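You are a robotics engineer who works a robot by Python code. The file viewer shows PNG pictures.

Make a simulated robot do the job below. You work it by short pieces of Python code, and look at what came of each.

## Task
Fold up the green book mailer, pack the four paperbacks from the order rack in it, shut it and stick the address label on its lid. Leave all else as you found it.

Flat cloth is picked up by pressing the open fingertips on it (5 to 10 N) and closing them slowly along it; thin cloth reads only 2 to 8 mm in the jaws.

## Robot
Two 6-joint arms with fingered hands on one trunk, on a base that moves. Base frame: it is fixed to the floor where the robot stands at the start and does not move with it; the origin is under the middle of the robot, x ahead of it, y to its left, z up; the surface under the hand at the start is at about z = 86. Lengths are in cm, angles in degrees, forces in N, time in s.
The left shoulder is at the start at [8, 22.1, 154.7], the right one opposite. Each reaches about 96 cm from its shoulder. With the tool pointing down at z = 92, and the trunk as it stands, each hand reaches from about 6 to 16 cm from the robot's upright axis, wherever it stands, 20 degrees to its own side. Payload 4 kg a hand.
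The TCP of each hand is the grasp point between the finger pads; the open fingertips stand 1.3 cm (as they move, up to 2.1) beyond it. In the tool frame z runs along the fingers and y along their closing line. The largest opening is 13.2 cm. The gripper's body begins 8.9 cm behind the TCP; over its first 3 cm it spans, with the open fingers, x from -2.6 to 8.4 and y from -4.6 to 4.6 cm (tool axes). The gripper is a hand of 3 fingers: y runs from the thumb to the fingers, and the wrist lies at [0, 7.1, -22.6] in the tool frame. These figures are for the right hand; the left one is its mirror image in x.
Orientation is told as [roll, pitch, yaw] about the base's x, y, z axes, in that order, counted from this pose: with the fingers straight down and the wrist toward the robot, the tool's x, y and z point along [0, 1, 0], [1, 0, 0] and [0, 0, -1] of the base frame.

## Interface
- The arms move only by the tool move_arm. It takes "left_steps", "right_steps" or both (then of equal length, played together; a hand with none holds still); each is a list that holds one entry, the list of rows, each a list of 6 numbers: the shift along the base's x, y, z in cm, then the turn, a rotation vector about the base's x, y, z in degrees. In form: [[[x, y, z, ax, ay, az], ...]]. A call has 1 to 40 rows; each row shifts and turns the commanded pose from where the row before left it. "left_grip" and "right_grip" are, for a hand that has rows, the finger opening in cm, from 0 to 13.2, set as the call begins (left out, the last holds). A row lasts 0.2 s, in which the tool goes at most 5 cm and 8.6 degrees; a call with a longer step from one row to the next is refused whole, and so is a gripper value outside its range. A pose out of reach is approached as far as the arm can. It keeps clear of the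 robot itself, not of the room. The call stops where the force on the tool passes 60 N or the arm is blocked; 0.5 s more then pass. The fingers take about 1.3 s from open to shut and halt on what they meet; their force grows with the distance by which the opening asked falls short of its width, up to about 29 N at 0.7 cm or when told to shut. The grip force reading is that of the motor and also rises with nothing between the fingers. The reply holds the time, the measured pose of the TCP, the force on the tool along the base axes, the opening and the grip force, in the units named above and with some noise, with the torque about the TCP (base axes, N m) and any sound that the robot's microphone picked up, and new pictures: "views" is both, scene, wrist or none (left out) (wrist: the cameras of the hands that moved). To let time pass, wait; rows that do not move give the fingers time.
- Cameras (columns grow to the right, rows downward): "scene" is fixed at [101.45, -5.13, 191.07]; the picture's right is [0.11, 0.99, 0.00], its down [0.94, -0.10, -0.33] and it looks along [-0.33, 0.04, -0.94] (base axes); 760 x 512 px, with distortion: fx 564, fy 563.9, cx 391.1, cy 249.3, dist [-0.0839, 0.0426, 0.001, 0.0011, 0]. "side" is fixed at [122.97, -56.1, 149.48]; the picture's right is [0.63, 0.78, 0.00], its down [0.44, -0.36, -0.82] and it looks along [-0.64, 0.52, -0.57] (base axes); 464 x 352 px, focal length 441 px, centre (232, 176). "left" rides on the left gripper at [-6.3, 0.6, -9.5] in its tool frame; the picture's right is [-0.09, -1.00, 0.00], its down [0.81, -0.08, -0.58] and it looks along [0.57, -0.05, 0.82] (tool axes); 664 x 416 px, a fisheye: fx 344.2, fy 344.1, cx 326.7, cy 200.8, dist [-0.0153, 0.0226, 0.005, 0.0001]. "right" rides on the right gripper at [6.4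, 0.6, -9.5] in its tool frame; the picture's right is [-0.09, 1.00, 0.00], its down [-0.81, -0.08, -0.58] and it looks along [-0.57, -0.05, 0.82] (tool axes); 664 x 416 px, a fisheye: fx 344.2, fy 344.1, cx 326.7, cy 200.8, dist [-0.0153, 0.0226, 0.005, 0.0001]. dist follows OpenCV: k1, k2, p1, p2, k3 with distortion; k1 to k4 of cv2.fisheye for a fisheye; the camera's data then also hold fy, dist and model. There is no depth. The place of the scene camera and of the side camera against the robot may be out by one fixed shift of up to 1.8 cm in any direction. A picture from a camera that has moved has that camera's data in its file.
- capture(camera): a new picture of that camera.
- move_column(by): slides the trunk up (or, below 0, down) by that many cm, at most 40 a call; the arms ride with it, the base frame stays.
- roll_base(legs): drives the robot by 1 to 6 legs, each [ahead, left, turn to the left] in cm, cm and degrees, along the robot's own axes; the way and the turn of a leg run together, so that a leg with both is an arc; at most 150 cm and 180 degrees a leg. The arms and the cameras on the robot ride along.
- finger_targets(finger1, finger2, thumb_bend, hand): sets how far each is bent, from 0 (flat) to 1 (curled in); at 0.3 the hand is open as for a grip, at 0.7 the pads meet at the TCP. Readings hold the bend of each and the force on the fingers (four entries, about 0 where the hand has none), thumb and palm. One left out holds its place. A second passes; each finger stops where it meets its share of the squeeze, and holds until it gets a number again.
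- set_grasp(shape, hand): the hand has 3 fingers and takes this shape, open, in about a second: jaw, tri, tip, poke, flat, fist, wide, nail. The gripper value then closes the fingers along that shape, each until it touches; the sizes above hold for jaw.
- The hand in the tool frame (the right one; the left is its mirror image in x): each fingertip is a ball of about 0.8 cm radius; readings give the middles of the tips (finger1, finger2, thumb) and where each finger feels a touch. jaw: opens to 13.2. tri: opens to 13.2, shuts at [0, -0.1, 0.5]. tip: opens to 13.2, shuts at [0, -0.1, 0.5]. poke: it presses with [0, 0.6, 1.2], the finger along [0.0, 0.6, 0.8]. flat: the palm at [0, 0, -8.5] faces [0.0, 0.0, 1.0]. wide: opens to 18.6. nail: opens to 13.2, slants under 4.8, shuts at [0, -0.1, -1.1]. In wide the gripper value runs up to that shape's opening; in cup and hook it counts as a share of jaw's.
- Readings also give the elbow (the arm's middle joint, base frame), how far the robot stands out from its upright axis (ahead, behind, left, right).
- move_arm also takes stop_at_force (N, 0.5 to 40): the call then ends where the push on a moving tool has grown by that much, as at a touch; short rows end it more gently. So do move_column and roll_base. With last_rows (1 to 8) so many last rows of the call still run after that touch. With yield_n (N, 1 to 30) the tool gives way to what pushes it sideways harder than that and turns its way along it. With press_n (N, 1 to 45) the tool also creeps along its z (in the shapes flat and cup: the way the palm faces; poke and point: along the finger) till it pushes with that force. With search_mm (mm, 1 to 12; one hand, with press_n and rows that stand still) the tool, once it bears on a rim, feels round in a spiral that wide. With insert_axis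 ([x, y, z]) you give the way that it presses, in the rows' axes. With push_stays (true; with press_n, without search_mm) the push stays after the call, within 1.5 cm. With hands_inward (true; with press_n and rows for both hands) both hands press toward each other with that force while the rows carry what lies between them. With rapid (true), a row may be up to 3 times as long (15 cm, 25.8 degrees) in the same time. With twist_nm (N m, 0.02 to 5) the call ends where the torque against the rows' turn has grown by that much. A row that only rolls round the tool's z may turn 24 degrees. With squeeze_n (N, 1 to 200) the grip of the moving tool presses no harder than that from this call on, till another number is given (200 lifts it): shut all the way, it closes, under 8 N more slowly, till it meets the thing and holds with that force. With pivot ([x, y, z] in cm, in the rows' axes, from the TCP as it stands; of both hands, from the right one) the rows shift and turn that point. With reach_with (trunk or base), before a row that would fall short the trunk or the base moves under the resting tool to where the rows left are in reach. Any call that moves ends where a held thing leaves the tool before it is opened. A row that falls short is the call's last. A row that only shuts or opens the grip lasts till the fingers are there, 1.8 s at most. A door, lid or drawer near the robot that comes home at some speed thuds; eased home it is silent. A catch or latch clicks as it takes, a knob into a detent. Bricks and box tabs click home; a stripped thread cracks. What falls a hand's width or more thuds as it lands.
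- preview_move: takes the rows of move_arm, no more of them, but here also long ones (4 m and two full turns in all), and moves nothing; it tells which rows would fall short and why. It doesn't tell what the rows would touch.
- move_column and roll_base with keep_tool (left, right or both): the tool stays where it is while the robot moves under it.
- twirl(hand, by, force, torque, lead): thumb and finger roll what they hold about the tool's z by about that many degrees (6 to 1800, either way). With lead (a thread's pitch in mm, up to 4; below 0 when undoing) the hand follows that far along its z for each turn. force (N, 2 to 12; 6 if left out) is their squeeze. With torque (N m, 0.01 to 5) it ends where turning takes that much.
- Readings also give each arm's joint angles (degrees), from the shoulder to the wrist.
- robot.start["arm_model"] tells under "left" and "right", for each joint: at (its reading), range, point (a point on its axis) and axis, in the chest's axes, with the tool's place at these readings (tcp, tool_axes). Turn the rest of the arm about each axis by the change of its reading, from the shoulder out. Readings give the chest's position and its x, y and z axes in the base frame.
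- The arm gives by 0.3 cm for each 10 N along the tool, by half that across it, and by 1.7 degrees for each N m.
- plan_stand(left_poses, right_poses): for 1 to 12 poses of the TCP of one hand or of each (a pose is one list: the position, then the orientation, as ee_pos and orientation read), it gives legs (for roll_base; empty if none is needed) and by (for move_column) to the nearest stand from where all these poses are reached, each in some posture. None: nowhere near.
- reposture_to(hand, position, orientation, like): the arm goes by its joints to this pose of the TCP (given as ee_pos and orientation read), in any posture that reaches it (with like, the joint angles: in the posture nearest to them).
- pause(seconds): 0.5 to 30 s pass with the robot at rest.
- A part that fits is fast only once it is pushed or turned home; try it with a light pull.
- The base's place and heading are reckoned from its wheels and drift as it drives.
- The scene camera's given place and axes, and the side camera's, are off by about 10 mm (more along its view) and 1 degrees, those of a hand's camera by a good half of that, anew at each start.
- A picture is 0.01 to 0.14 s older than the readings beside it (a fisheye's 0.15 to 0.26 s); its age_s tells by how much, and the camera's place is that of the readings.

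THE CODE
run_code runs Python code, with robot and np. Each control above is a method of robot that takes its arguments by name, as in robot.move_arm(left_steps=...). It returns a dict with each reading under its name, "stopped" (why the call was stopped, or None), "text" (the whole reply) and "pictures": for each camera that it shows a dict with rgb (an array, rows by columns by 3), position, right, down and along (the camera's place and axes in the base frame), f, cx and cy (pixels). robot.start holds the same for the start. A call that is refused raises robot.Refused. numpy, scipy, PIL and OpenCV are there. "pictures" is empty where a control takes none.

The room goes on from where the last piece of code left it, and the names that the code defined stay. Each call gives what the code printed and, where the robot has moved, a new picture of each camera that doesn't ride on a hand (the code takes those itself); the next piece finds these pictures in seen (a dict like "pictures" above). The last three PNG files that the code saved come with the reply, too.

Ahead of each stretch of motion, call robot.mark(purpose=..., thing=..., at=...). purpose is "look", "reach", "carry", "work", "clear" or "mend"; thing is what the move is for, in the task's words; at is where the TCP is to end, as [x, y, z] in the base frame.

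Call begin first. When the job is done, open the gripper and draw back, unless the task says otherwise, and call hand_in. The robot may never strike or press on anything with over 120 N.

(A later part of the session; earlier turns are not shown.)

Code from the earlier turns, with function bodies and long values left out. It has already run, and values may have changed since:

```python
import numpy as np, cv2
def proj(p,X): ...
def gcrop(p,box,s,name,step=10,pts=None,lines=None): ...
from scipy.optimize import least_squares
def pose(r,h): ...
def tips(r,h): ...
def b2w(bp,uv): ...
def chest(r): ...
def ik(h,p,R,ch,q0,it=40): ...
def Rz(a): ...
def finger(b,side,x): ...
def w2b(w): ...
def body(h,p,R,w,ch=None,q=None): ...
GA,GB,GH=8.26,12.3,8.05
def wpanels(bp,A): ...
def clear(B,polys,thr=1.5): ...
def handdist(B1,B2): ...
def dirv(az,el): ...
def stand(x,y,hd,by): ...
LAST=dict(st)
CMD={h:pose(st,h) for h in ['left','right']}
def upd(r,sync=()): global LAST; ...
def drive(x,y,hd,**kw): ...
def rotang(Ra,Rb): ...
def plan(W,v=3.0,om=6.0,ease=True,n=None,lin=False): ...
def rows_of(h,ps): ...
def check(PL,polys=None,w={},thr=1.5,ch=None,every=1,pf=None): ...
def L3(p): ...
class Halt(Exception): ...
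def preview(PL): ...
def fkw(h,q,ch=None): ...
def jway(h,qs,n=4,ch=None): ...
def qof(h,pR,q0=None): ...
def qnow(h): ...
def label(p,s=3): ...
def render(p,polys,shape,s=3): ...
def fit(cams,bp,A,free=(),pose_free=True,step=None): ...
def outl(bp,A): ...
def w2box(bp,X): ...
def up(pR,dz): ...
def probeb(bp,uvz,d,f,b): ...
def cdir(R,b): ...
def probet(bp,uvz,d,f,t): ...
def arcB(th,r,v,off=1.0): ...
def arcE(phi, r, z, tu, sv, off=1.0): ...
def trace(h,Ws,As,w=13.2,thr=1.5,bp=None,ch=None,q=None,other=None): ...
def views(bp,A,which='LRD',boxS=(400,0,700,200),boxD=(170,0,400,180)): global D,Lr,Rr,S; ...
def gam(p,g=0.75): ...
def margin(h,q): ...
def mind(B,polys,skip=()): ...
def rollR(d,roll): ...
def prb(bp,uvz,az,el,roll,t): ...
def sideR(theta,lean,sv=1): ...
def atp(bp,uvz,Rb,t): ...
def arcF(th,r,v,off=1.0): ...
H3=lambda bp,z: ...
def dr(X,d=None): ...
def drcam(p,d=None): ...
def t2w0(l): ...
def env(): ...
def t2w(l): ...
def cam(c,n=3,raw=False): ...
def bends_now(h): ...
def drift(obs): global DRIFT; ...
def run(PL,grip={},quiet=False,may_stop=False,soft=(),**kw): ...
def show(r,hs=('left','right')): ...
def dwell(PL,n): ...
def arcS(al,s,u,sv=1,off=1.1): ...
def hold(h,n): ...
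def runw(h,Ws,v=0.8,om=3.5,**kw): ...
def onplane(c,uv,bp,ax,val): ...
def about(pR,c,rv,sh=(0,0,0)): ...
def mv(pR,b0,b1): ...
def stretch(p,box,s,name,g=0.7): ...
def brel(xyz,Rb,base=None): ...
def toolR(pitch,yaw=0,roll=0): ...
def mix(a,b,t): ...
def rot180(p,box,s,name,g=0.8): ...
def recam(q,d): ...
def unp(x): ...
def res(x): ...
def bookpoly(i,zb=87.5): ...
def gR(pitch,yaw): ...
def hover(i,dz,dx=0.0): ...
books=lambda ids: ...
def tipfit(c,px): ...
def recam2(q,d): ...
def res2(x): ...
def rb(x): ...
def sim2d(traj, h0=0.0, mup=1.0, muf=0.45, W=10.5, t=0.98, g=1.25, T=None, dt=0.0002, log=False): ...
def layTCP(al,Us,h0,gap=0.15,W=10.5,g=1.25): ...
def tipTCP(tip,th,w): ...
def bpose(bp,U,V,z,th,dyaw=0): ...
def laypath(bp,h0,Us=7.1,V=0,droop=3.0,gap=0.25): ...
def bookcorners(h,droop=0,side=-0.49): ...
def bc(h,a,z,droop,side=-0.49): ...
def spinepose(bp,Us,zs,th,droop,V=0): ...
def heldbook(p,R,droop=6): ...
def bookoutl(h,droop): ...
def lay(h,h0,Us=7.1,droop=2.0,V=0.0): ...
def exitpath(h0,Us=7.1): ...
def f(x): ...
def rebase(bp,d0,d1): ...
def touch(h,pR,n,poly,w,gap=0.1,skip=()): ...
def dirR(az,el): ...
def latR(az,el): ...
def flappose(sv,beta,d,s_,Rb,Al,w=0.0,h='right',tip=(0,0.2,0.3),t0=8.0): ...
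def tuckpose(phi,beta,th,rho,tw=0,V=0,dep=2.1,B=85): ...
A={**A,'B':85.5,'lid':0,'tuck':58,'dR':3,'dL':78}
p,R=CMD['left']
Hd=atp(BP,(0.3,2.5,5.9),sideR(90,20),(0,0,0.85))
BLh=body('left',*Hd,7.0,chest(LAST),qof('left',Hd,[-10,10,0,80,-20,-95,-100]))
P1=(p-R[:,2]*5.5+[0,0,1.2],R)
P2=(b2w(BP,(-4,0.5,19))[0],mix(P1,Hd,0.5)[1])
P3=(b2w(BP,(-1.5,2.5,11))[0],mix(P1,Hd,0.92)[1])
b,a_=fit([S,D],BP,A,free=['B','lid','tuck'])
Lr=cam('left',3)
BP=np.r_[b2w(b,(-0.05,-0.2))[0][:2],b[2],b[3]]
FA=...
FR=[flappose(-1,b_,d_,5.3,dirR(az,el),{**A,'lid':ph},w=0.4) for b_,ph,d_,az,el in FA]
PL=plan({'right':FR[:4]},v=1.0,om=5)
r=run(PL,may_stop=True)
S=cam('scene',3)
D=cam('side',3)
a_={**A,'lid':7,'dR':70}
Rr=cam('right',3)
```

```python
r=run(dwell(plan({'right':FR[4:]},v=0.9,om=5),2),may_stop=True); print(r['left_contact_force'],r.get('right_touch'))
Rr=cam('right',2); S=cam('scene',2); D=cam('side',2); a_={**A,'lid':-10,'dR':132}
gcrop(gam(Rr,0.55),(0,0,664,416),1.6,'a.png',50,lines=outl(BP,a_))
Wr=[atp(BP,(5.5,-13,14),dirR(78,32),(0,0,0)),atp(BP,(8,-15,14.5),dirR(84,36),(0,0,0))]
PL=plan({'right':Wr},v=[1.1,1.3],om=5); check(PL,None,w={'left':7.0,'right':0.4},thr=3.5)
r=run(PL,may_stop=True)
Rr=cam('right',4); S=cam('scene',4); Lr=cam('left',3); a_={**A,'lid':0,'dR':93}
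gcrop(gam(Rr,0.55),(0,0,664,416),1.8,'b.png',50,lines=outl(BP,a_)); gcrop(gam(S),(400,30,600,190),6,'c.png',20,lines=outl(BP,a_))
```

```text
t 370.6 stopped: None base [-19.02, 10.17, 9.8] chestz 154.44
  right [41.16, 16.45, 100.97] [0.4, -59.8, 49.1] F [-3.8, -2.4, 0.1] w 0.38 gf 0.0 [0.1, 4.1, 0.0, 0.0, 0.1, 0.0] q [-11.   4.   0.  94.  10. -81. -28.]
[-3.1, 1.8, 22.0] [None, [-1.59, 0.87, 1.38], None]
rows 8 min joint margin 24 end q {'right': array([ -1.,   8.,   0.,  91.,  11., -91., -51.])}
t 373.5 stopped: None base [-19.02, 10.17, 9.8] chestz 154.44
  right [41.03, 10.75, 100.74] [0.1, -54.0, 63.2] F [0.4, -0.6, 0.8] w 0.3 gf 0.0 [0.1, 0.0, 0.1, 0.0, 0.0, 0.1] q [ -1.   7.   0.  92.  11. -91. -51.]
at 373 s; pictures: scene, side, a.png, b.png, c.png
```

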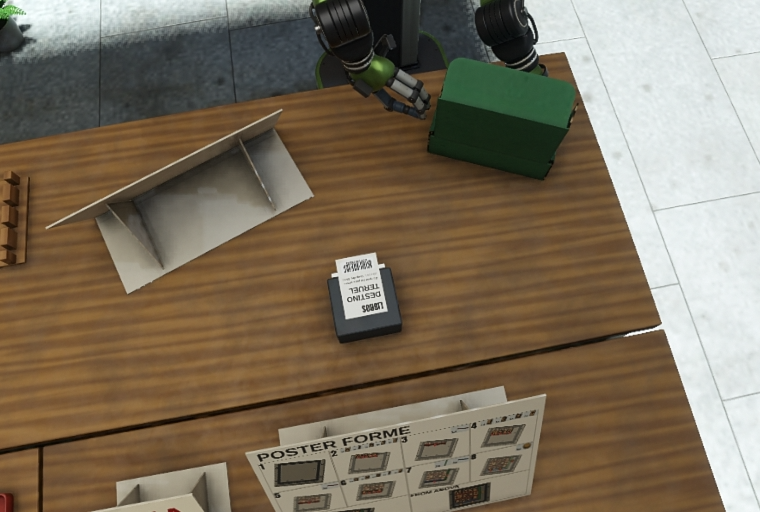

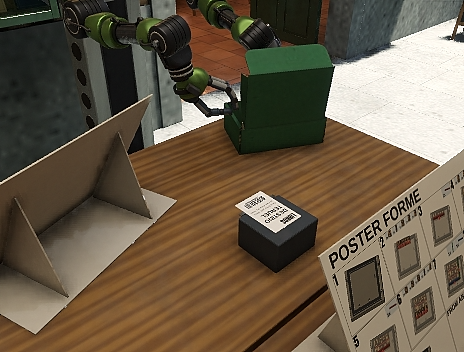

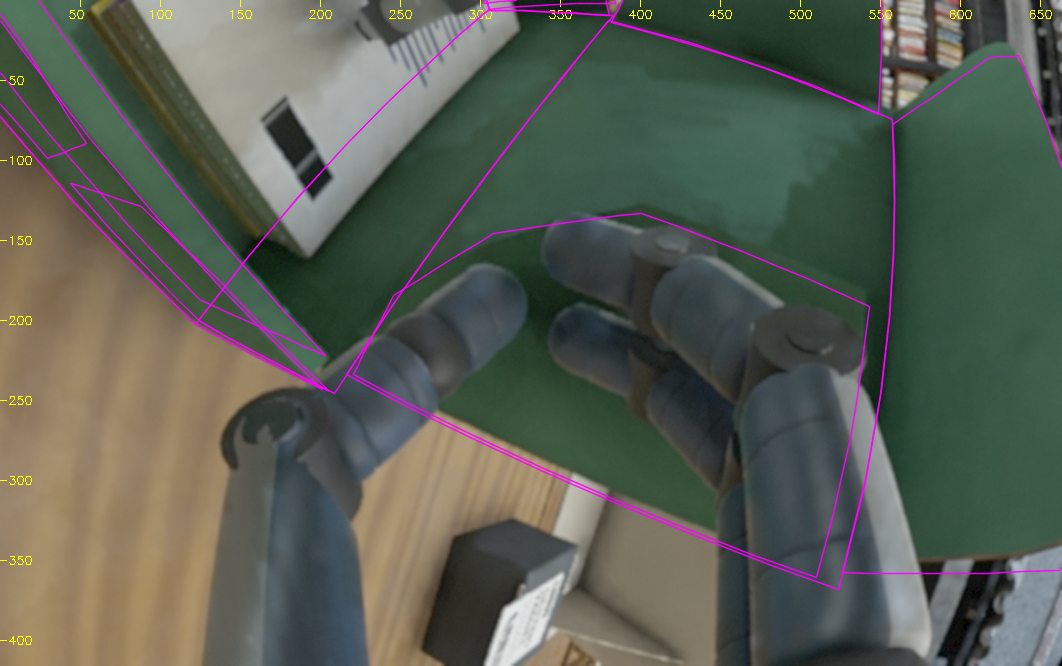

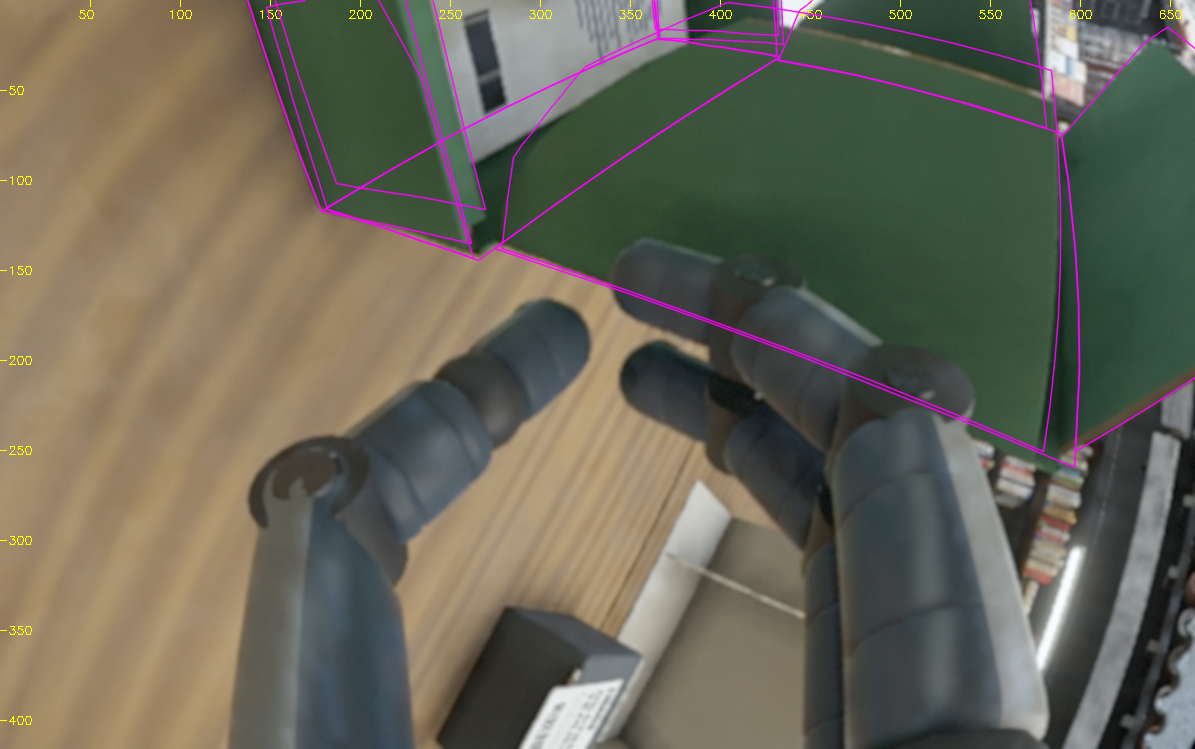

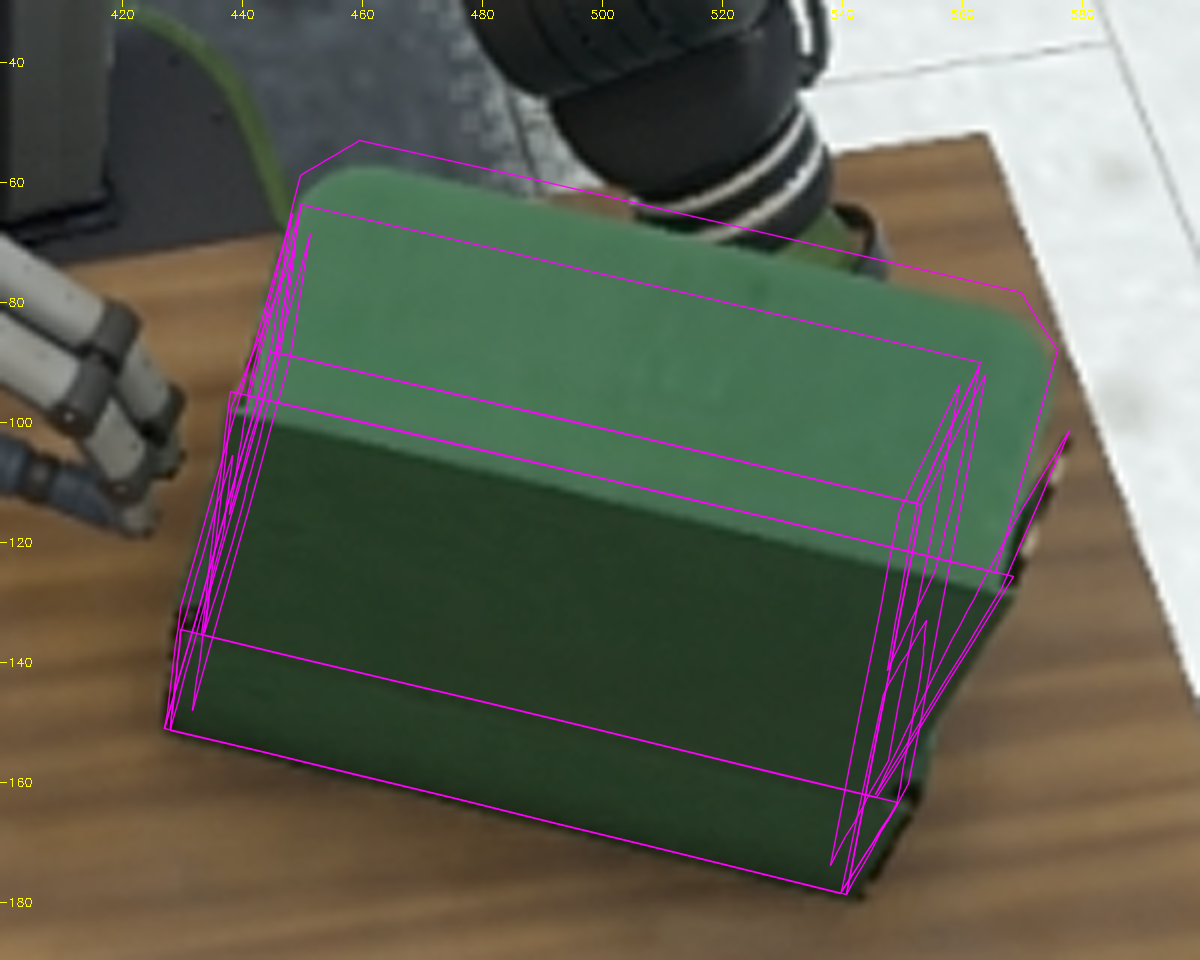

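```python
S=cam('scene',4); D=cam('side',4); b,a_=fit([S,D],BP,{**A,'dR':98},free=['B','lid','tuck']); print(w2box(BP,np.r_[b[:2],86.27]))
def fe(x):
    a={**A,'B':a_['B'],'lid':a_['lid'],'dR':x[0]}; P=wpanels(BP,a)['dR']; return np.r_[proj(Rr,P[4])[0]-(584,55),proj(Rr,P[3])[0]-(420,12)]
s=least_squares(fe,[98]); print('right flap',s.x,s.fun)
A.update(B=a_['B'],lid=a_['lid'],dR=float(s.x[0]),dL=79,tuck=65)
def st(el,tuck=65,dL=95,B=87): return {**A,'B':B,'lid':180-B-el,'tuck':tuck,'dL':dL}
def lidframe(a):
    hb=np.radians(a['B']); hl=np.radians(a['B']+a['lid']); ht=hl+np.radians(a['tuck'])
    H=np.array([GA+GH*np.cos(hb),0,GH*np.sin(hb)]); e=lambda t:np.array([np.cos(t),0,np.sin(t)]); n=lambda t:np.array([np.sin(t),0,-np.cos(t)])
    return H,e(hl),n(hl),H+15.9*e(hl),e(ht),n(ht)
def lidpush(a,s_,V,Rb,gap=0.1,h='right',w=0.4):
    H,es,no,_,_,_=lidframe(a)
    return touch(h,atp(BP,H+es*s_+[0,V,0],Rb,(0,0,0.45)),Rz(BP[2])@no,wpanels(BP,a)['lid'],w,gap)
WL=8.0; ftip=finger(w2b(WL),1,0)[-1]; ttip=finger(w2b(WL),-1,0)[-1]
def tuckpush(a,r_,V,Rb,gap=0.1):
    _,_,_,C,et,nt=lidframe(a); p,R=atp(BP,C+et*r_+nt*(0.85+gap)+[0,V,0],Rb,ttip); return p,R
def flapguide(a,s_,d,Rb): return flappose(1,a['dL'],d,s_,Rb,a,w=WL,h='left',tip=ftip)
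S1=[{**A,'dL':72},{**A,'dL':96},st(78,dL=96,B=86),st(64,dL=96),st(50,dL=95)]
RW=[lidpush(S1[0],10,-7.5,dirR(92,52),gap=1.3),lidpush(S1[1],10,-7.5,dirR(92,52),gap=0.3)]+[lidpush(a,s_,-7.5,dirR(az,el)) for a,s_,az,el in zip(S1[2:],(10,9.5,8.5),(92,90,88),(52,54,56))]
LW=[flapguide(a,s_,4.6,dirR(-75,45)) for a,s_ in zip(S1,(9,9,9.5,10,10.3))]
S2=[st(50,58),st(46,72),st(40,88),st(34,99)]
LT=[tuckpush(a,r_,-3.5,dirR(az,el)) for a,r_,az,el in zip(S2,(5,5,5,5),(-12,-8,-4,0),(38,36,33,30))]
RT=[lidpush(a,s_,-7.5,dirR(88,56)) for a,s_ in zip(S2,(8.5,8,7.3,6.5))]
qR=LAST['right_joint angles']; qL=LAST['left_joint angles']; ch=chest(LAST)
for a,wr,wl in zip(S1+S2,RW+RT,LW+LT):
    qR,e1=ik('right',*wr,ch,qR,100); qL,e2=ik('left',*wl,ch,qL,100); Br=body('right',*wr,0.4,ch,qR); Bl=body('left',*wl,WL,ch,qL); P={**env(),**wpanels(BP,a)}
    print(round(180-a['B']-a['lid']),'R',np.round(qR),round(e1,1),np.round(w2box(BP,wr[0])[0],1),clear(Br,P,2)); print('   L',np.round(qL),round(e2,1),np.round(w2box(BP,wl[0])[0],1),clear(Bl,P,2),handdist(Br,Bl))
```

```text
fit [ 39.17  27.52 -20.66  86.27] {'B': 85, 'lid': -1, 'dL': 78, 'eBL': 90, 'F': 86, 'eFL': 90, 'SL': 90, 'IL': 180, 'eFR': 90, 'eBR': 90, 'SR': 90, 'IR': 180, 'tuck': 64, 'dR': 98}
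[[0.26 0.14 0.  ]]
right flap [104.24] [ -1.3  -12.05   2.49  -7.92]
96 R [ -6.  37.   0.  58.  -2. -96. -56.] 0.0 [17.7 -7.8 17.5] ['lid:cam:1.3', 'tuck:cam:1.6', 'dR:cam:2.0']
   L [   7.   64.    0.    2.    5.  -67. -114.] 4.9 [ 4.9 18.2 14.8] ['dL:f1d:0.1'] f1m-f2d:21.2
96 R [  -9.   30.    0.   70.   -2. -102.  -53.] 0.0 [13.2 -7.8 18. ] ['lid:f1p:0.3', 'tuck:f1p:0.3']
   L [   6.   63.    0.    2.    5.  -67. -113.] 3.2 [ 4.1 16.  14.9] ['dL:f1d:0.1'] f1m-f2d:17.8
78 R [ -12.   24.    0.   80.   -2. -106.  -50.] 0.0 [ 8.7 -7.8 18.6] ['lid:f1d:0.1', 'tuck:f1p:1.0', 'dR:thm:1.2']
   L [   8.   65.    0.    2.    5.  -62. -115.] 1.3 [ 1.2 16.  13.8] ['dL:f1d:0.1'] f1m-f2d:17.8
64 R [ -14.   22.    0.   83.   -3. -108.  -46.] 0.0 [ 6.1 -7.8 17.7] ['lid:f1d:0.1', 'dR:thm:0.8']
   L [   9.   53.    0.   17.    5.  -72. -116.] 0.3 [-1.  16.  12.4] ['dL:f1d:0.1'] f1m-f1d:17.7
50 R [ -17.   20.    0.   83.   -4. -108.  -42.] 0.0 [ 4.4 -7.8 15.9] ['lid:f1d:0.1', 'dR:thm:0.6']
   L [  10.   51.    0.   17.    5.  -70. -117.] 0.3 [-2.6 16.1 10.3] ['dL:f1d:0.1'] f1m-f1d:17.7
50 R [ -17.   20.    0.   83.   -4. -108.  -42.] 0.0 [ 4.4 -7.8 15.9] ['lid:f1d:0.1', 'dR:thm:0.6']
   L [ -11.    3.    0.  116.    7. -109.  -29.] 0.0 [-4.5 -3.9 25. ] ['tuck:thd:0.2'] f1p-f1d:4.7
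46 R [ -17.   20.    0.   82.   -4. -107.  -42.] 0.0 [ 4.2 -7.8 15.2] ['lid:f1d:0.1', 'dR:thm:0.5']
   L [ -11.   -1.    0.  116.    7. -103.  -25.] 0.0 [-5.3 -3.8 22.7] ['tuck:thd:0.2'] f1p-f1d:4.7
40 R [ -17.   20.    0.   81.   -4. -105.  -41.] 0.0 [ 4.  -7.8 14.2] ['lid:thd:0.1', 'dR:thm:0.5']
   L [-11.  -5.   0. 114.   7. -93. -22.] 0.0 [-5.8 -3.6 19.9] ['tuck:thd:0.1'] f1p-f1d:4.5
34 R [ -17.   20.    0.   79.   -4. -104.  -41.] 0.0 [ 4.1 -7.8 13.3] ['lid:thd:0.1', 'dR:thm:0.5']
   L [-12.  -8.   0. 112.   6. -85. -18.] 0.0 [-6.  -3.5 17.6] ['tuck:thd:0.1'] f1p-f1d:4.5
at 373 s; pictures: none, as the robot has not moved
```

```python
BP=np.r_[b2w(BP,(0.12,0.05))[0][:2],b[2],b[3]]; A['dR']=100
S1=[{**A,'dL':70},{**A,'dL':96},st(78,dL=96,B=86),st(64,dL=96),st(50,dL=95)]
def lidpush(a,s_,V,Rb,gap=0.1,h='right',w=0.4):
    H,es,no,_,_,_=lidframe(a)
    return touch(h,atp(BP,H+es*s_+[0,V,0],Rb,(0,0,0.45)),Rz(BP[2])@no,wpanels(BP,a)['lid'],w,gap,skip=('cam','boom'))
RW=[lidpush(S1[0],9.5,-8.5,dirR(92,42),gap=1.2),lidpush(S1[1],9.5,-8.3,dirR(92,42),gap=0.3)]+[lidpush(a,s_,V,dirR(az,el)) for a,s_,az,el,V in zip(S1[2:],(10,9.5,8.5),(92,90,88),(44,49,54),(-8.3,-8,-7.8))]
LW=[flapguide(a,s_,4.8,dirR(-45,42)) for a,s_ in zip(S1,(9,9,9.7,10.3,10.8))]
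qR=LAST['right_joint angles']; qL=LAST['left_joint angles']
for a,wr,wl in zip(S1,RW,LW):
    qR,e1=ik('right',*wr,ch,qR,100); qL,e2=ik('left',*wl,ch,qL,100); Br=body('right',*wr,0.4,ch,qR); Bl=body('left',*wl,WL,ch,qL); P={**env(),**wpanels(BP,a)}
    print(round(180-a['B']-a['lid']),'R',np.round(qR),round(e1,1),np.round(w2box(BP,wr[0])[0],1),clear(Br,P,2.5)); print('   L',np.round(qL),round(e2,1),np.round(w2box(BP,wl[0]+wl[1]@ftip)[0],1),clear(Bl,P,2),handdist(Br,Bl))
CMD['left']=pose(LAST,'left'); l0=CMD['left']
L1=up(l0,4); L2=(b2w(BP,(-4,4.5,14))[0],mix(l0,LW[0],0.25)[1]); L3_=(b2w(BP,(-4.5,13,15.5))[0],mix(l0,LW[0],0.7)[1]); L4=(LW[0][0]+Rz(BP[2])@[-2.5,1.0,0],LW[0][1])
R1=atp(BP,(12.5,-14.3,16),dirR(90,40),(0,0,0)); r0=CMD['right']
PL=plan({'left':[L1,L2,L3_,L4,LW[0]],'right':[r0,mix(r0,R1,0.5),R1,mix(R1,RW[0],0.7),RW[0]]},v=[1.6,2.4,2.6,2.2,1.4],om=6)
check(PL,wpanels(BP,A),w={'left':WL,'right':0.4},thr=1.3); print(preview(PL))
print(min(mind(body('right',*w,0.4,ch,qof('right',w)),[env()['card']]) for w in PL['right']))
```

```text
96 R [ -4.  26.   0.  72.   7. -94. -57.] 0.0 [14.  -8.8 17.3] ['lid:f1p:1.2', 'tuck:f1p:1.2', 'dR:f1p:1.5']
   L [  9.  45.   0.  36.   8. -80. -86.] 0.0 [ 6.1 14.8 17.4] ['dL:f1d:0.1'] f1d-f1d:21.4
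96 R [ -5.  25.   0.  74.   7. -95. -56.] 0.0 [13.1 -8.6 17.4] ['lid:f1p:0.3', 'tuck:f1p:0.3', 'dR:f1p:0.8']
   L [  8.  38.   0.  49.   8. -86. -84.] 0.0 [ 5.  12.4 17.5] ['dL:f1d:0.1'] f1d-f1d:19.1
78 R [  -8.   20.    0.   84.    5. -101.  -52.] 0.0 [ 8.7 -8.6 18.5] ['lid:f1d:0.1', 'tuck:f1p:1.0', 'dR:thm:1.0']
   L [ 10.  33.   0.  56.   8. -88. -86.] 0.0 [ 2.  12.4 16.5] ['dL:f1d:0.1'] f1d-f1d:18.7
64 R [ -12.   19.    0.   86.    1. -104.  -47.] 0.0 [ 6.1 -8.3 17.7] ['lid:f1d:0.1', 'tuck:f1p:2.2', 'dR:thm:0.6']
   L [ 12.  29.   0.  59.   8. -88. -88.] 0.0 [-0.3 12.5 15.1] ['dL:f1d:0.1'] f1d-f1d:18.3
50 R [ -16.   19.    0.   84.   -3. -106.  -42.] 0.0 [ 4.4 -8.1 15.9] ['lid:f1d:0.1', 'dR:thm:0.4']
   L [ 13.  28.   0.  58.   8. -86. -89.] 0.0 [-2.  12.6 13.1] ['dL:f1d:0.1'] f1m-f1d:18.1
7  right ['lid:f1d:1.2']
8  right ['lid:f1m:1.2']
9  right ['lid:f1m:1.3']
11  right ['lid:f1m:1.3']
12  left ['dL:f2d:1.1'] right ['lid:f1m:1.0', 'dR:f1m:1.0']
13  left ['dL:f1d:1.2'] right ['lid:f1p:0.8', 'dR:f1p:0.8']
14  right ['lid:f1p:0.8', 'tuck:f1p:1.1', 'dR:f1p:0.8']
15  right ['lid:f1p:1.0', 'tuck:f1p:1.0', 'dR:f1p:1.1']
16  left ['dL:f1d:1.2'] right ['lid:f1p:1.1', 'tuck:f1p:1.1']
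17  left ['dL:f1d:0.9'] right ['lid:f1p:1.2', 'tuck:f1p:1.2']
rows 18 min joint margin 20 end q {'left': array([  9.,  45.,   0.,  36.,   8., -80., -86.]), 'right': array([ -4.,  26.,   0.,  72.,   7., -94., -57.])}
every row is in reach
left fingertips at the last pose, as now bent (base frame): [[48.3, 39.4, 102.4], [50.5, 40.4, 102.3], [46.9, 45.5, 96.2]]
right fingertips at the last pose, as now bent (base frame): [[48.2, 15.7, 104.0], [50.5, 15.0, 103.9], [48.9, 13.9, 102.5]]
9.58002428328434
at 373 s; pictures: scene, side
```

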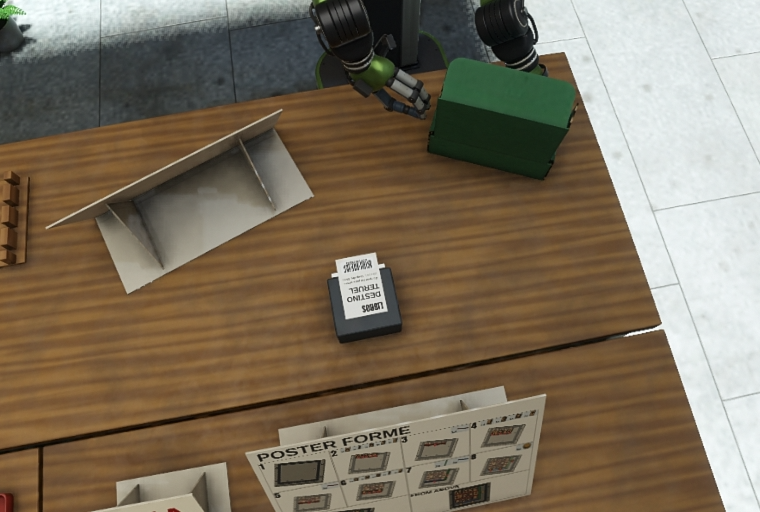

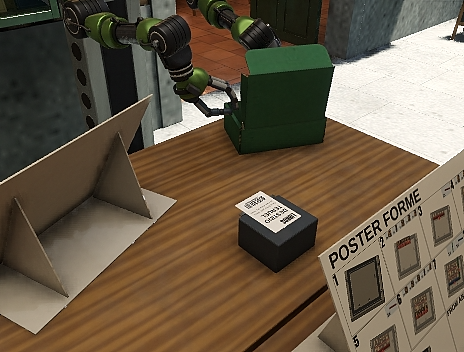

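```python
R1=atp(BP,(13.4,-14.5,16),dirR(90,40),(0,0,0))
PL=plan({'left':[L1,L2,L3_,L4,LW[0]],'right':[r0,mix(r0,R1,0.5),R1,mix(R1,RW[0],0.7),RW[0]]},v=[1.6,2.4,2.6,2.2,1.4],om=6)
CMD['left']=up(l0,-0.7)
robot.mark(purpose='reach',thing='lid and left dust flap of the mailer',at=L3(LW[0][0]))
r=run(PL,grip={'left':WL},may_stop=True); CMD['left']=pose(LAST,'left')
Lr=cam('left',3); Rr=cam('right',3); S=cam('scene',3)
gcrop(gam(Lr,0.55),(0,0,664,416),1.8,'a.png',50,lines=outl(BP,A)); gcrop(gam(Rr,0.55),(0,0,664,416),1.8,'b.png',50,lines=outl(BP,A)); gcrop(gam(S),(400,30,620,190),5.5,'c.png',20,lines=outl(BP,A))
```

```text
off left [-0.15  0.01 -0.54] 1.7
t 378.4 stopped: None base [-19.01, 10.17, 9.8] chestz 154.45
  left [48.1, 42.9, 100.3] [0.1, -46.3, -65.7] F [-0.4, -0.1, -0.2] w 8.02 gf 0.1 [0.1, 0.0, 0.0, 0.0, 0.0, 0.0] q [  9.  41.   0.  43.   6. -83. -85.]
  right [49.13, 14.47, 103.63] [0.4, -47.8, 70.9] F [-0.4, -0.1, 0.0] w 0.3 gf 0.0 [0.0, 0.0, 0.0, 0.1, 0.0, 0.0] q [ -4.  25.   0.  74.   7. -96. -56.]
at 378 s; pictures: scene, side, a.png, b.png, c.png
```

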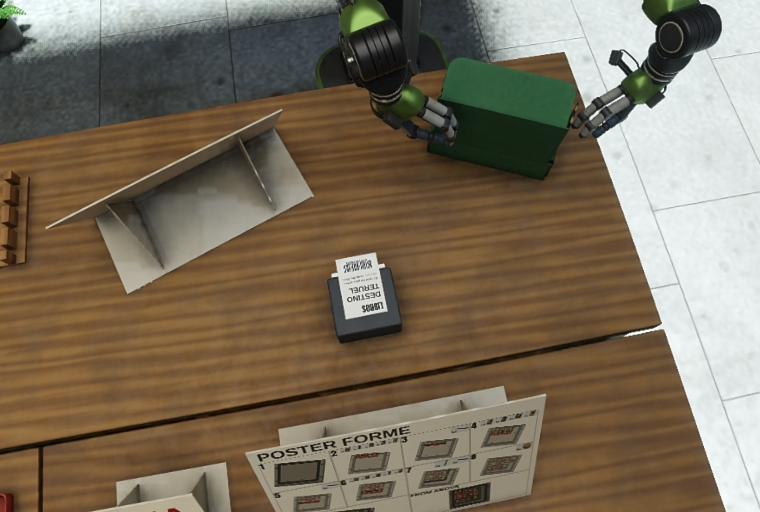

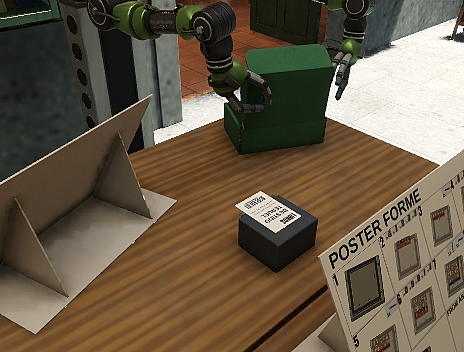

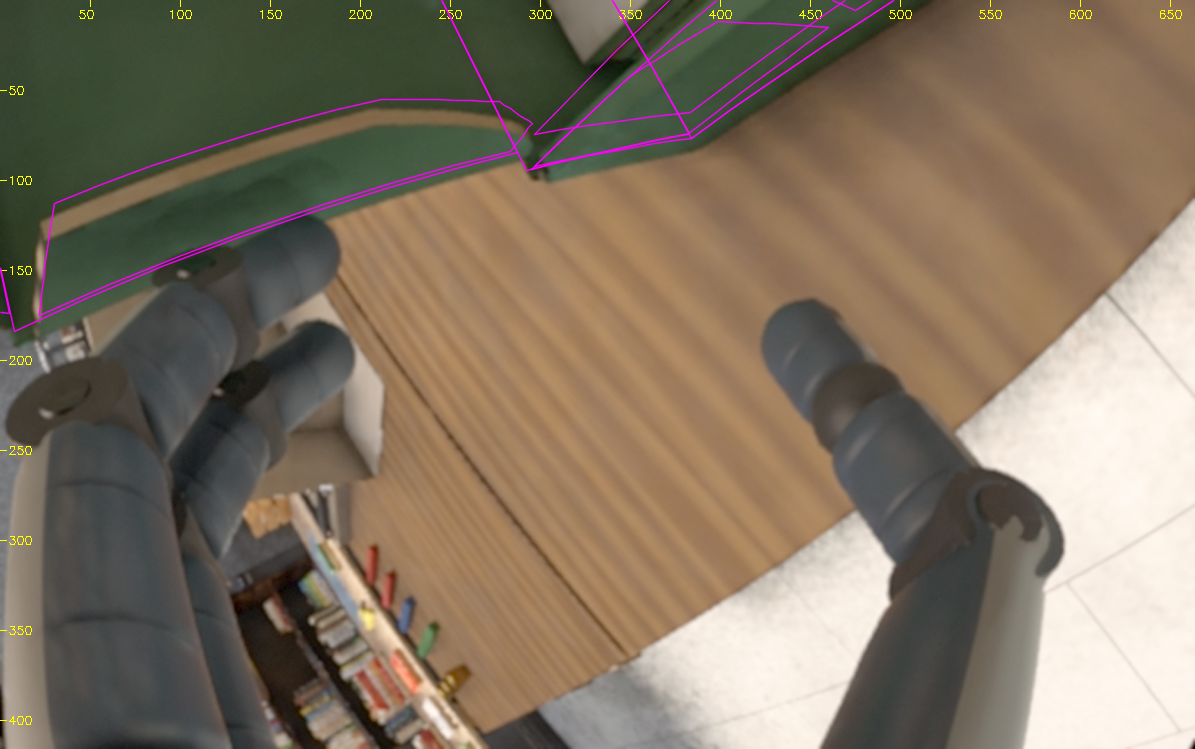

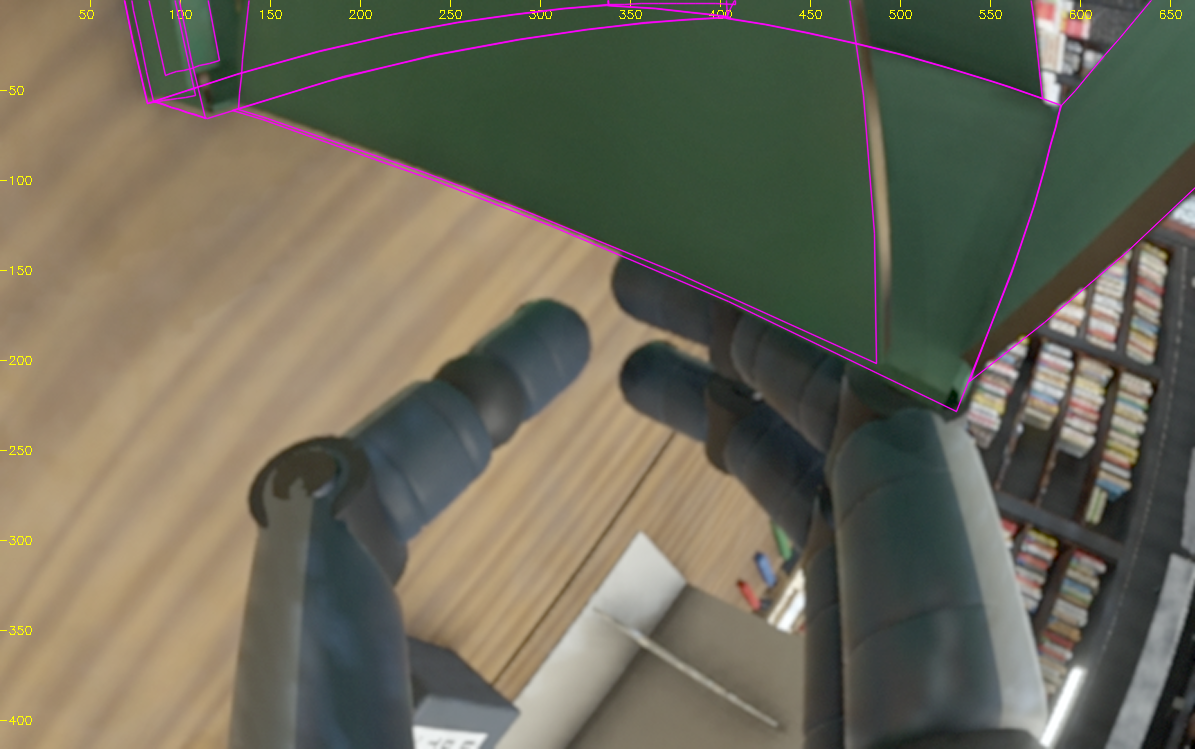

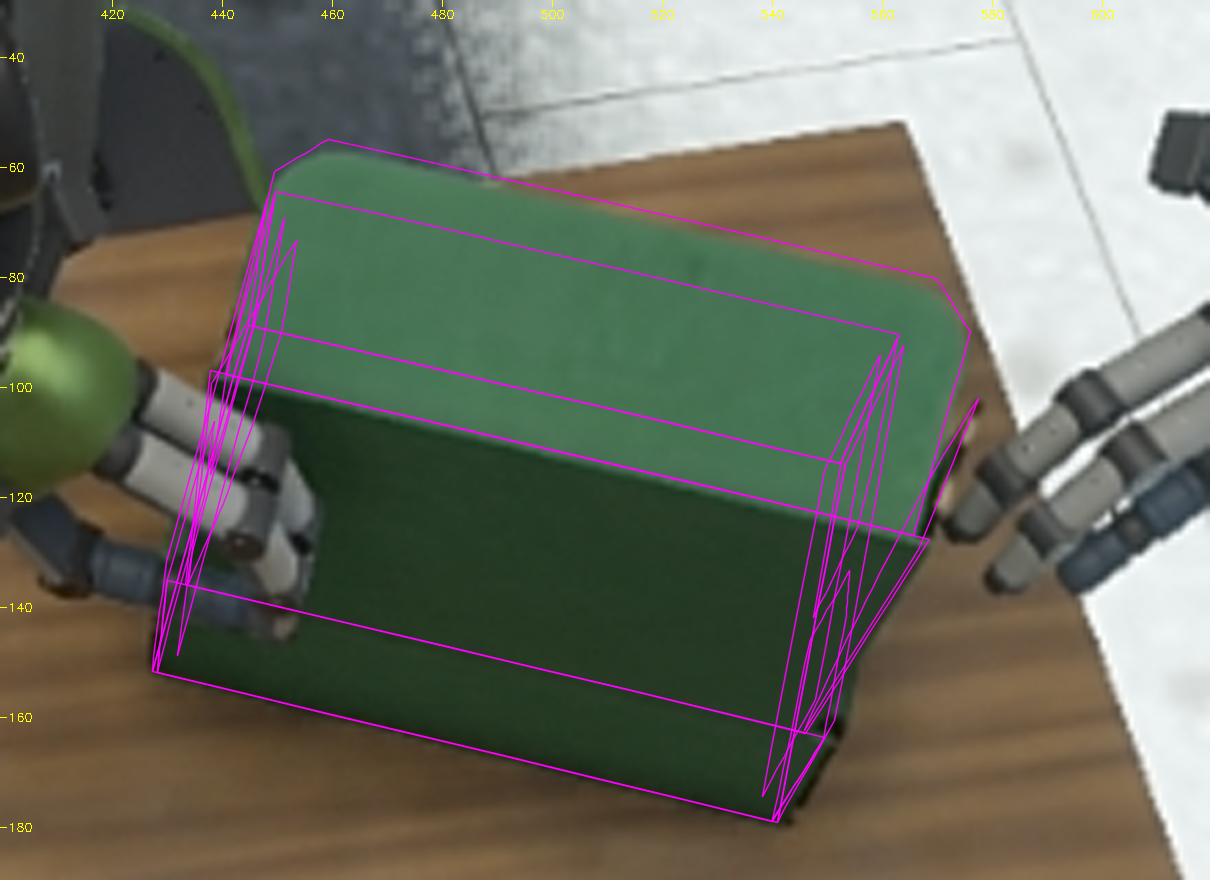

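```python
import inspect
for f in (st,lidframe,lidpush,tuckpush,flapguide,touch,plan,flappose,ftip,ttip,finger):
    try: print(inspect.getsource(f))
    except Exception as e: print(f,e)
views(BP,A,'LRD')
```

```text
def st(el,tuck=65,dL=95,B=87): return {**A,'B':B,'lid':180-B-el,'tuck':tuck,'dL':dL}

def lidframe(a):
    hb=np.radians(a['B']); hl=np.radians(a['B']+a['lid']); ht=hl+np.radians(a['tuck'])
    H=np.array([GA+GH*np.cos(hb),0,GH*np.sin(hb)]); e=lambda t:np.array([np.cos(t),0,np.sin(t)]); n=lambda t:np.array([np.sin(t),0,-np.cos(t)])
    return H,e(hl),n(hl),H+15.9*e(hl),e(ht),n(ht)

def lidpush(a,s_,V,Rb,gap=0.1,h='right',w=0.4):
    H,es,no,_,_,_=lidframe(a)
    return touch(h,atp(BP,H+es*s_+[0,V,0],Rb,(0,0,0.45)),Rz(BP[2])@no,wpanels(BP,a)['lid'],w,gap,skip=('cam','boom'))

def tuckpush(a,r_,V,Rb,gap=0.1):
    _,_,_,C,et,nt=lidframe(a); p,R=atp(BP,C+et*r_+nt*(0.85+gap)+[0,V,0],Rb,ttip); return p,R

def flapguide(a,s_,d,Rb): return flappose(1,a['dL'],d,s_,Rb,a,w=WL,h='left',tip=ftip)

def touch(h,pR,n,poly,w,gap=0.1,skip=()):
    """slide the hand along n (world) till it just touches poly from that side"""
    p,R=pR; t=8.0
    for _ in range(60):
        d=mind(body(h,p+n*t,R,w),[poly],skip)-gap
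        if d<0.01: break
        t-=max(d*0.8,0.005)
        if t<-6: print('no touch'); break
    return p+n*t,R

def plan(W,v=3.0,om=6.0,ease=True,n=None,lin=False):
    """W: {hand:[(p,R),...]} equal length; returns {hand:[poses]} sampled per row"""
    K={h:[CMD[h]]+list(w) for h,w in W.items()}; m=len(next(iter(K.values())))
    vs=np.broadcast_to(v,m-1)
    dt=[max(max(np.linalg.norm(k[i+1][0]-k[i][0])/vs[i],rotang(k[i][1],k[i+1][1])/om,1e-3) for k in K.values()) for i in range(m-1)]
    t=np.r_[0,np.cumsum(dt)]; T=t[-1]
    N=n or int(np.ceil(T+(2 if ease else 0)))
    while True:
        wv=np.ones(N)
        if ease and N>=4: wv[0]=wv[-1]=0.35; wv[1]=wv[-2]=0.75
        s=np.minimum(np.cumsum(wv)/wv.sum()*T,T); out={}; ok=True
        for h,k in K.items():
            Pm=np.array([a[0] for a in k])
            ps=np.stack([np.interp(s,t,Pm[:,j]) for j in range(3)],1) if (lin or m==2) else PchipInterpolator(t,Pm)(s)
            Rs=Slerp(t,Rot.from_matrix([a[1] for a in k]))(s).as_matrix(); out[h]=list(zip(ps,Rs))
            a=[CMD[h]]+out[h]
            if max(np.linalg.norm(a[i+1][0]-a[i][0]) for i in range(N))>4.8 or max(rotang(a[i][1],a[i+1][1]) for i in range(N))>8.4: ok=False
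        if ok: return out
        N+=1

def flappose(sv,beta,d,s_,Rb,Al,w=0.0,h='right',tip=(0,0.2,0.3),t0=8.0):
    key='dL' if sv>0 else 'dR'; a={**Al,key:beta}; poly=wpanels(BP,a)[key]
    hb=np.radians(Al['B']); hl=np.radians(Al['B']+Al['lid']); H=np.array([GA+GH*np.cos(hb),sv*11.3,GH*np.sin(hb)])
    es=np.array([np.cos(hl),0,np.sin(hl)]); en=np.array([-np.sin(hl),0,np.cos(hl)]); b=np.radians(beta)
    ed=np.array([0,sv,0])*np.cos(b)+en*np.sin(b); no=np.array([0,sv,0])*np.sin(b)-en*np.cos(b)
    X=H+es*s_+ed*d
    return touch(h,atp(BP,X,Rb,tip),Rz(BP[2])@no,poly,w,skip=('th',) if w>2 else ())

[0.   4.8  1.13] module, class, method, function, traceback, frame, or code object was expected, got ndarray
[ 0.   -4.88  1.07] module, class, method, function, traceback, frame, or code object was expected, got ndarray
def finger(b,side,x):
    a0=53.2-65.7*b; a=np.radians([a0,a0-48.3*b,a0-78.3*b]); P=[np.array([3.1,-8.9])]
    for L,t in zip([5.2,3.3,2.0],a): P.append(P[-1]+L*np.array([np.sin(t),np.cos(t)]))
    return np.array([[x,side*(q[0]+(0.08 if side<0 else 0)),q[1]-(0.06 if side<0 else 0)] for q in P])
at 378 s; pictures: a.png, b.png, c.png
```

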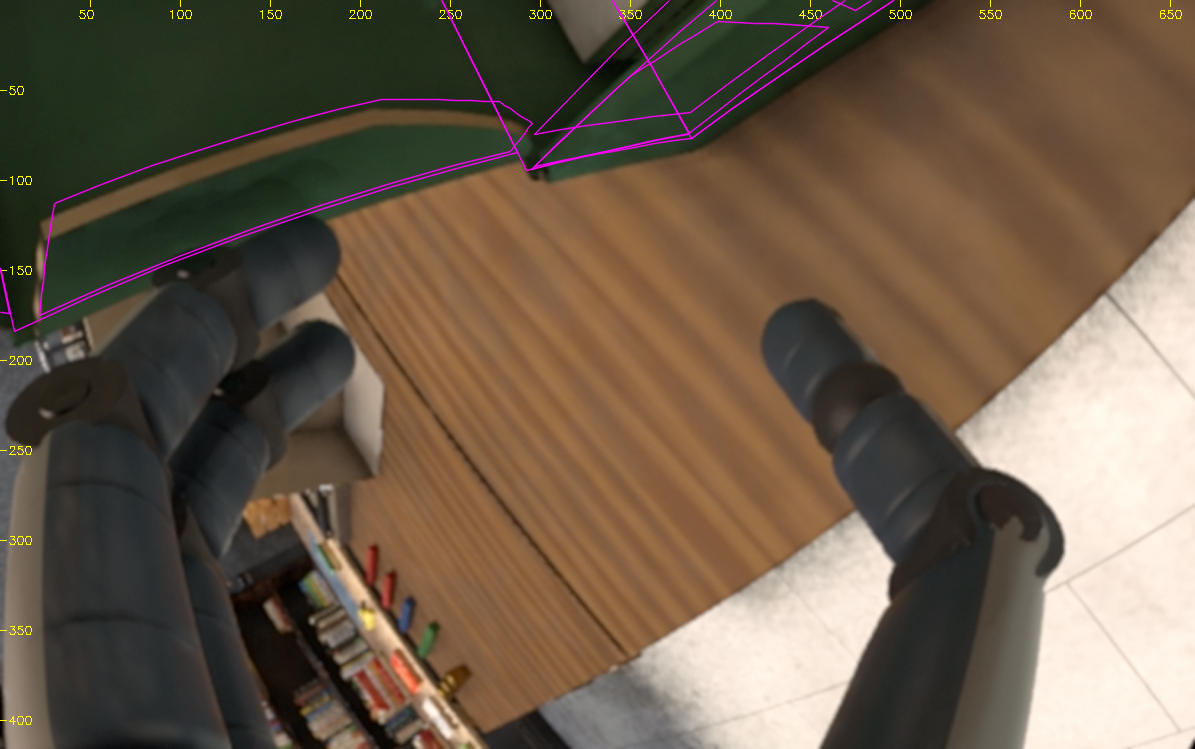

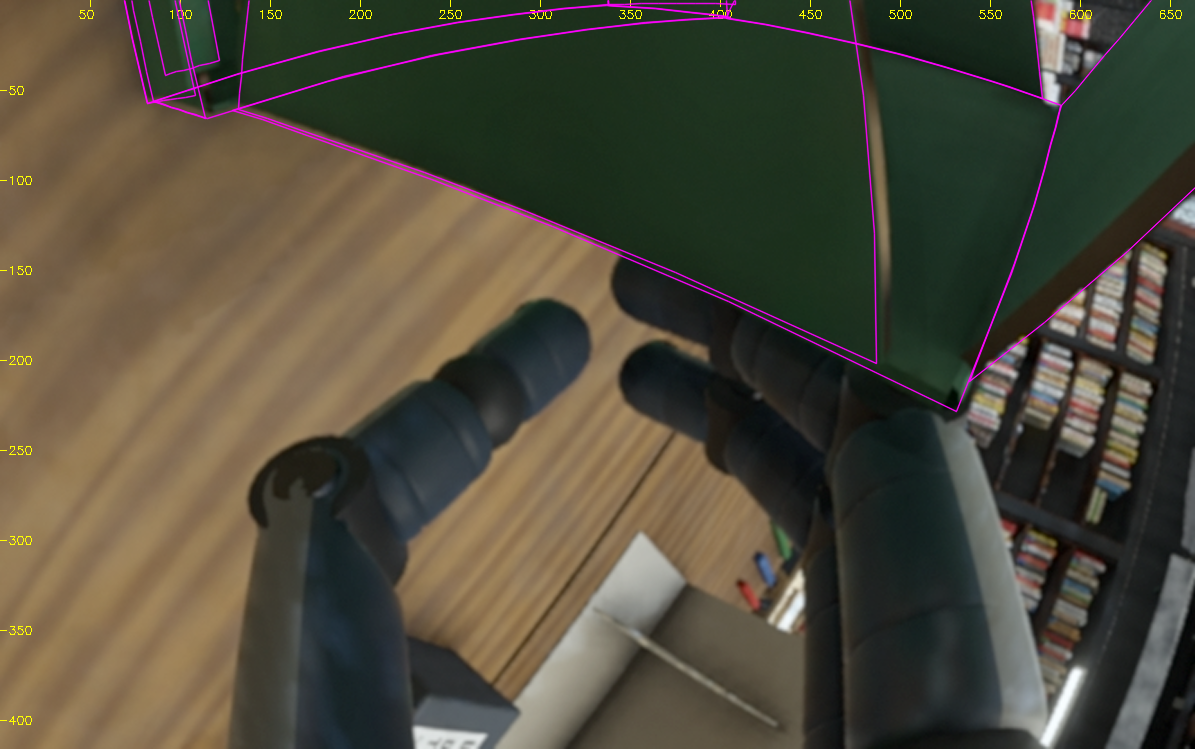

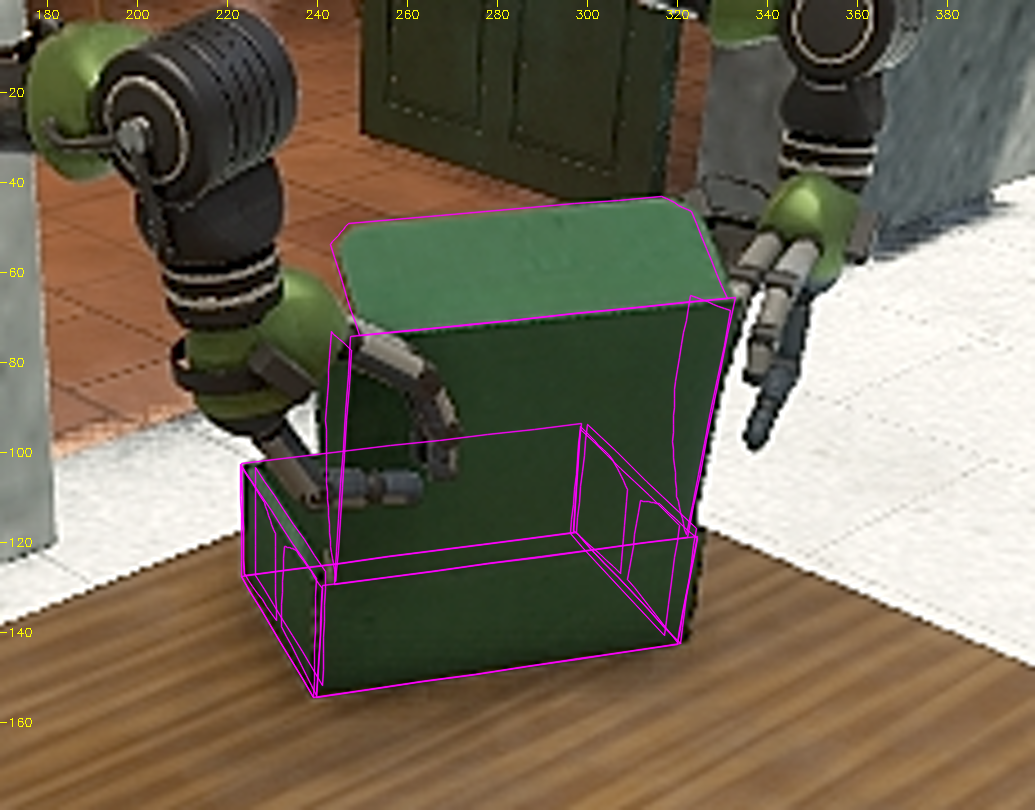

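```python
for nm,W in (('R',RW),('L',LW)):
    for p,R in W:
        Rb=Rz(-BP[2])@R
        print(nm,np.round(w2box(BP,p),2),'z',np.round(Rb[:,2],2),'y',np.round(Rb[:,1],2))
PL=plan({'right':RW[1:],'left':LW[1:]},v=1.0,om=5)
check(PL)
S=cam('scene'); gcrop(gam(S),(200,0,760,512),1.8,'a.png',40,lines=outl(BP,A))
import linecache
ks=[k for k in linecache.cache if 'cell' in k.lower() or 'code' in k.lower()]
print(ks[-5:])
```

```text
R [[14.01 -8.83 17.34]] z [-0.03  0.74 -0.67] y [-0.02  0.67  0.74]
R [[13.11 -8.63 17.43]] z [-0.03  0.74 -0.67] y [-0.02  0.67  0.74]
R [[ 8.7  -8.62 18.54]] z [-0.03  0.72 -0.69] y [-0.02  0.69  0.72]
R [[ 6.1  -8.3  17.69]] z [ 0.    0.66 -0.75] y [0.   0.75 0.66]
R [[ 4.37 -8.06 15.89]] z [ 0.02  0.59 -0.81] y [0.03 0.81 0.59]
L [[ 3.21 17.68 14.57]] z [ 0.53 -0.53 -0.67] y [ 0.47 -0.47  0.74]
L [[ 2.1  15.31 14.69]] z [ 0.53 -0.53 -0.67] y [ 0.47 -0.47  0.74]
L [[-0.9  15.31 13.68]] z [ 0.53 -0.53 -0.67] y [ 0.47 -0.47  0.74]
L [[-3.15 15.32 12.32]] z [ 0.53 -0.53 -0.67] y [ 0.47 -0.47  0.74]
L [[-4.9  15.43 10.33]] z [ 0.53 -0.53 -0.67] y [ 0.47 -0.47  0.74]
rows 15 min joint margin 8 end q {'right': array([ -16.,   18.,    0.,   85.,   -3., -107.,  -42.]), 'left': array([ 13.,  27.,   0.,  60.,   8., -87., -89.])}
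['code158', 'code159', 'code160', 'code161', 'code162']
at 378 s; pictures: a.png
```

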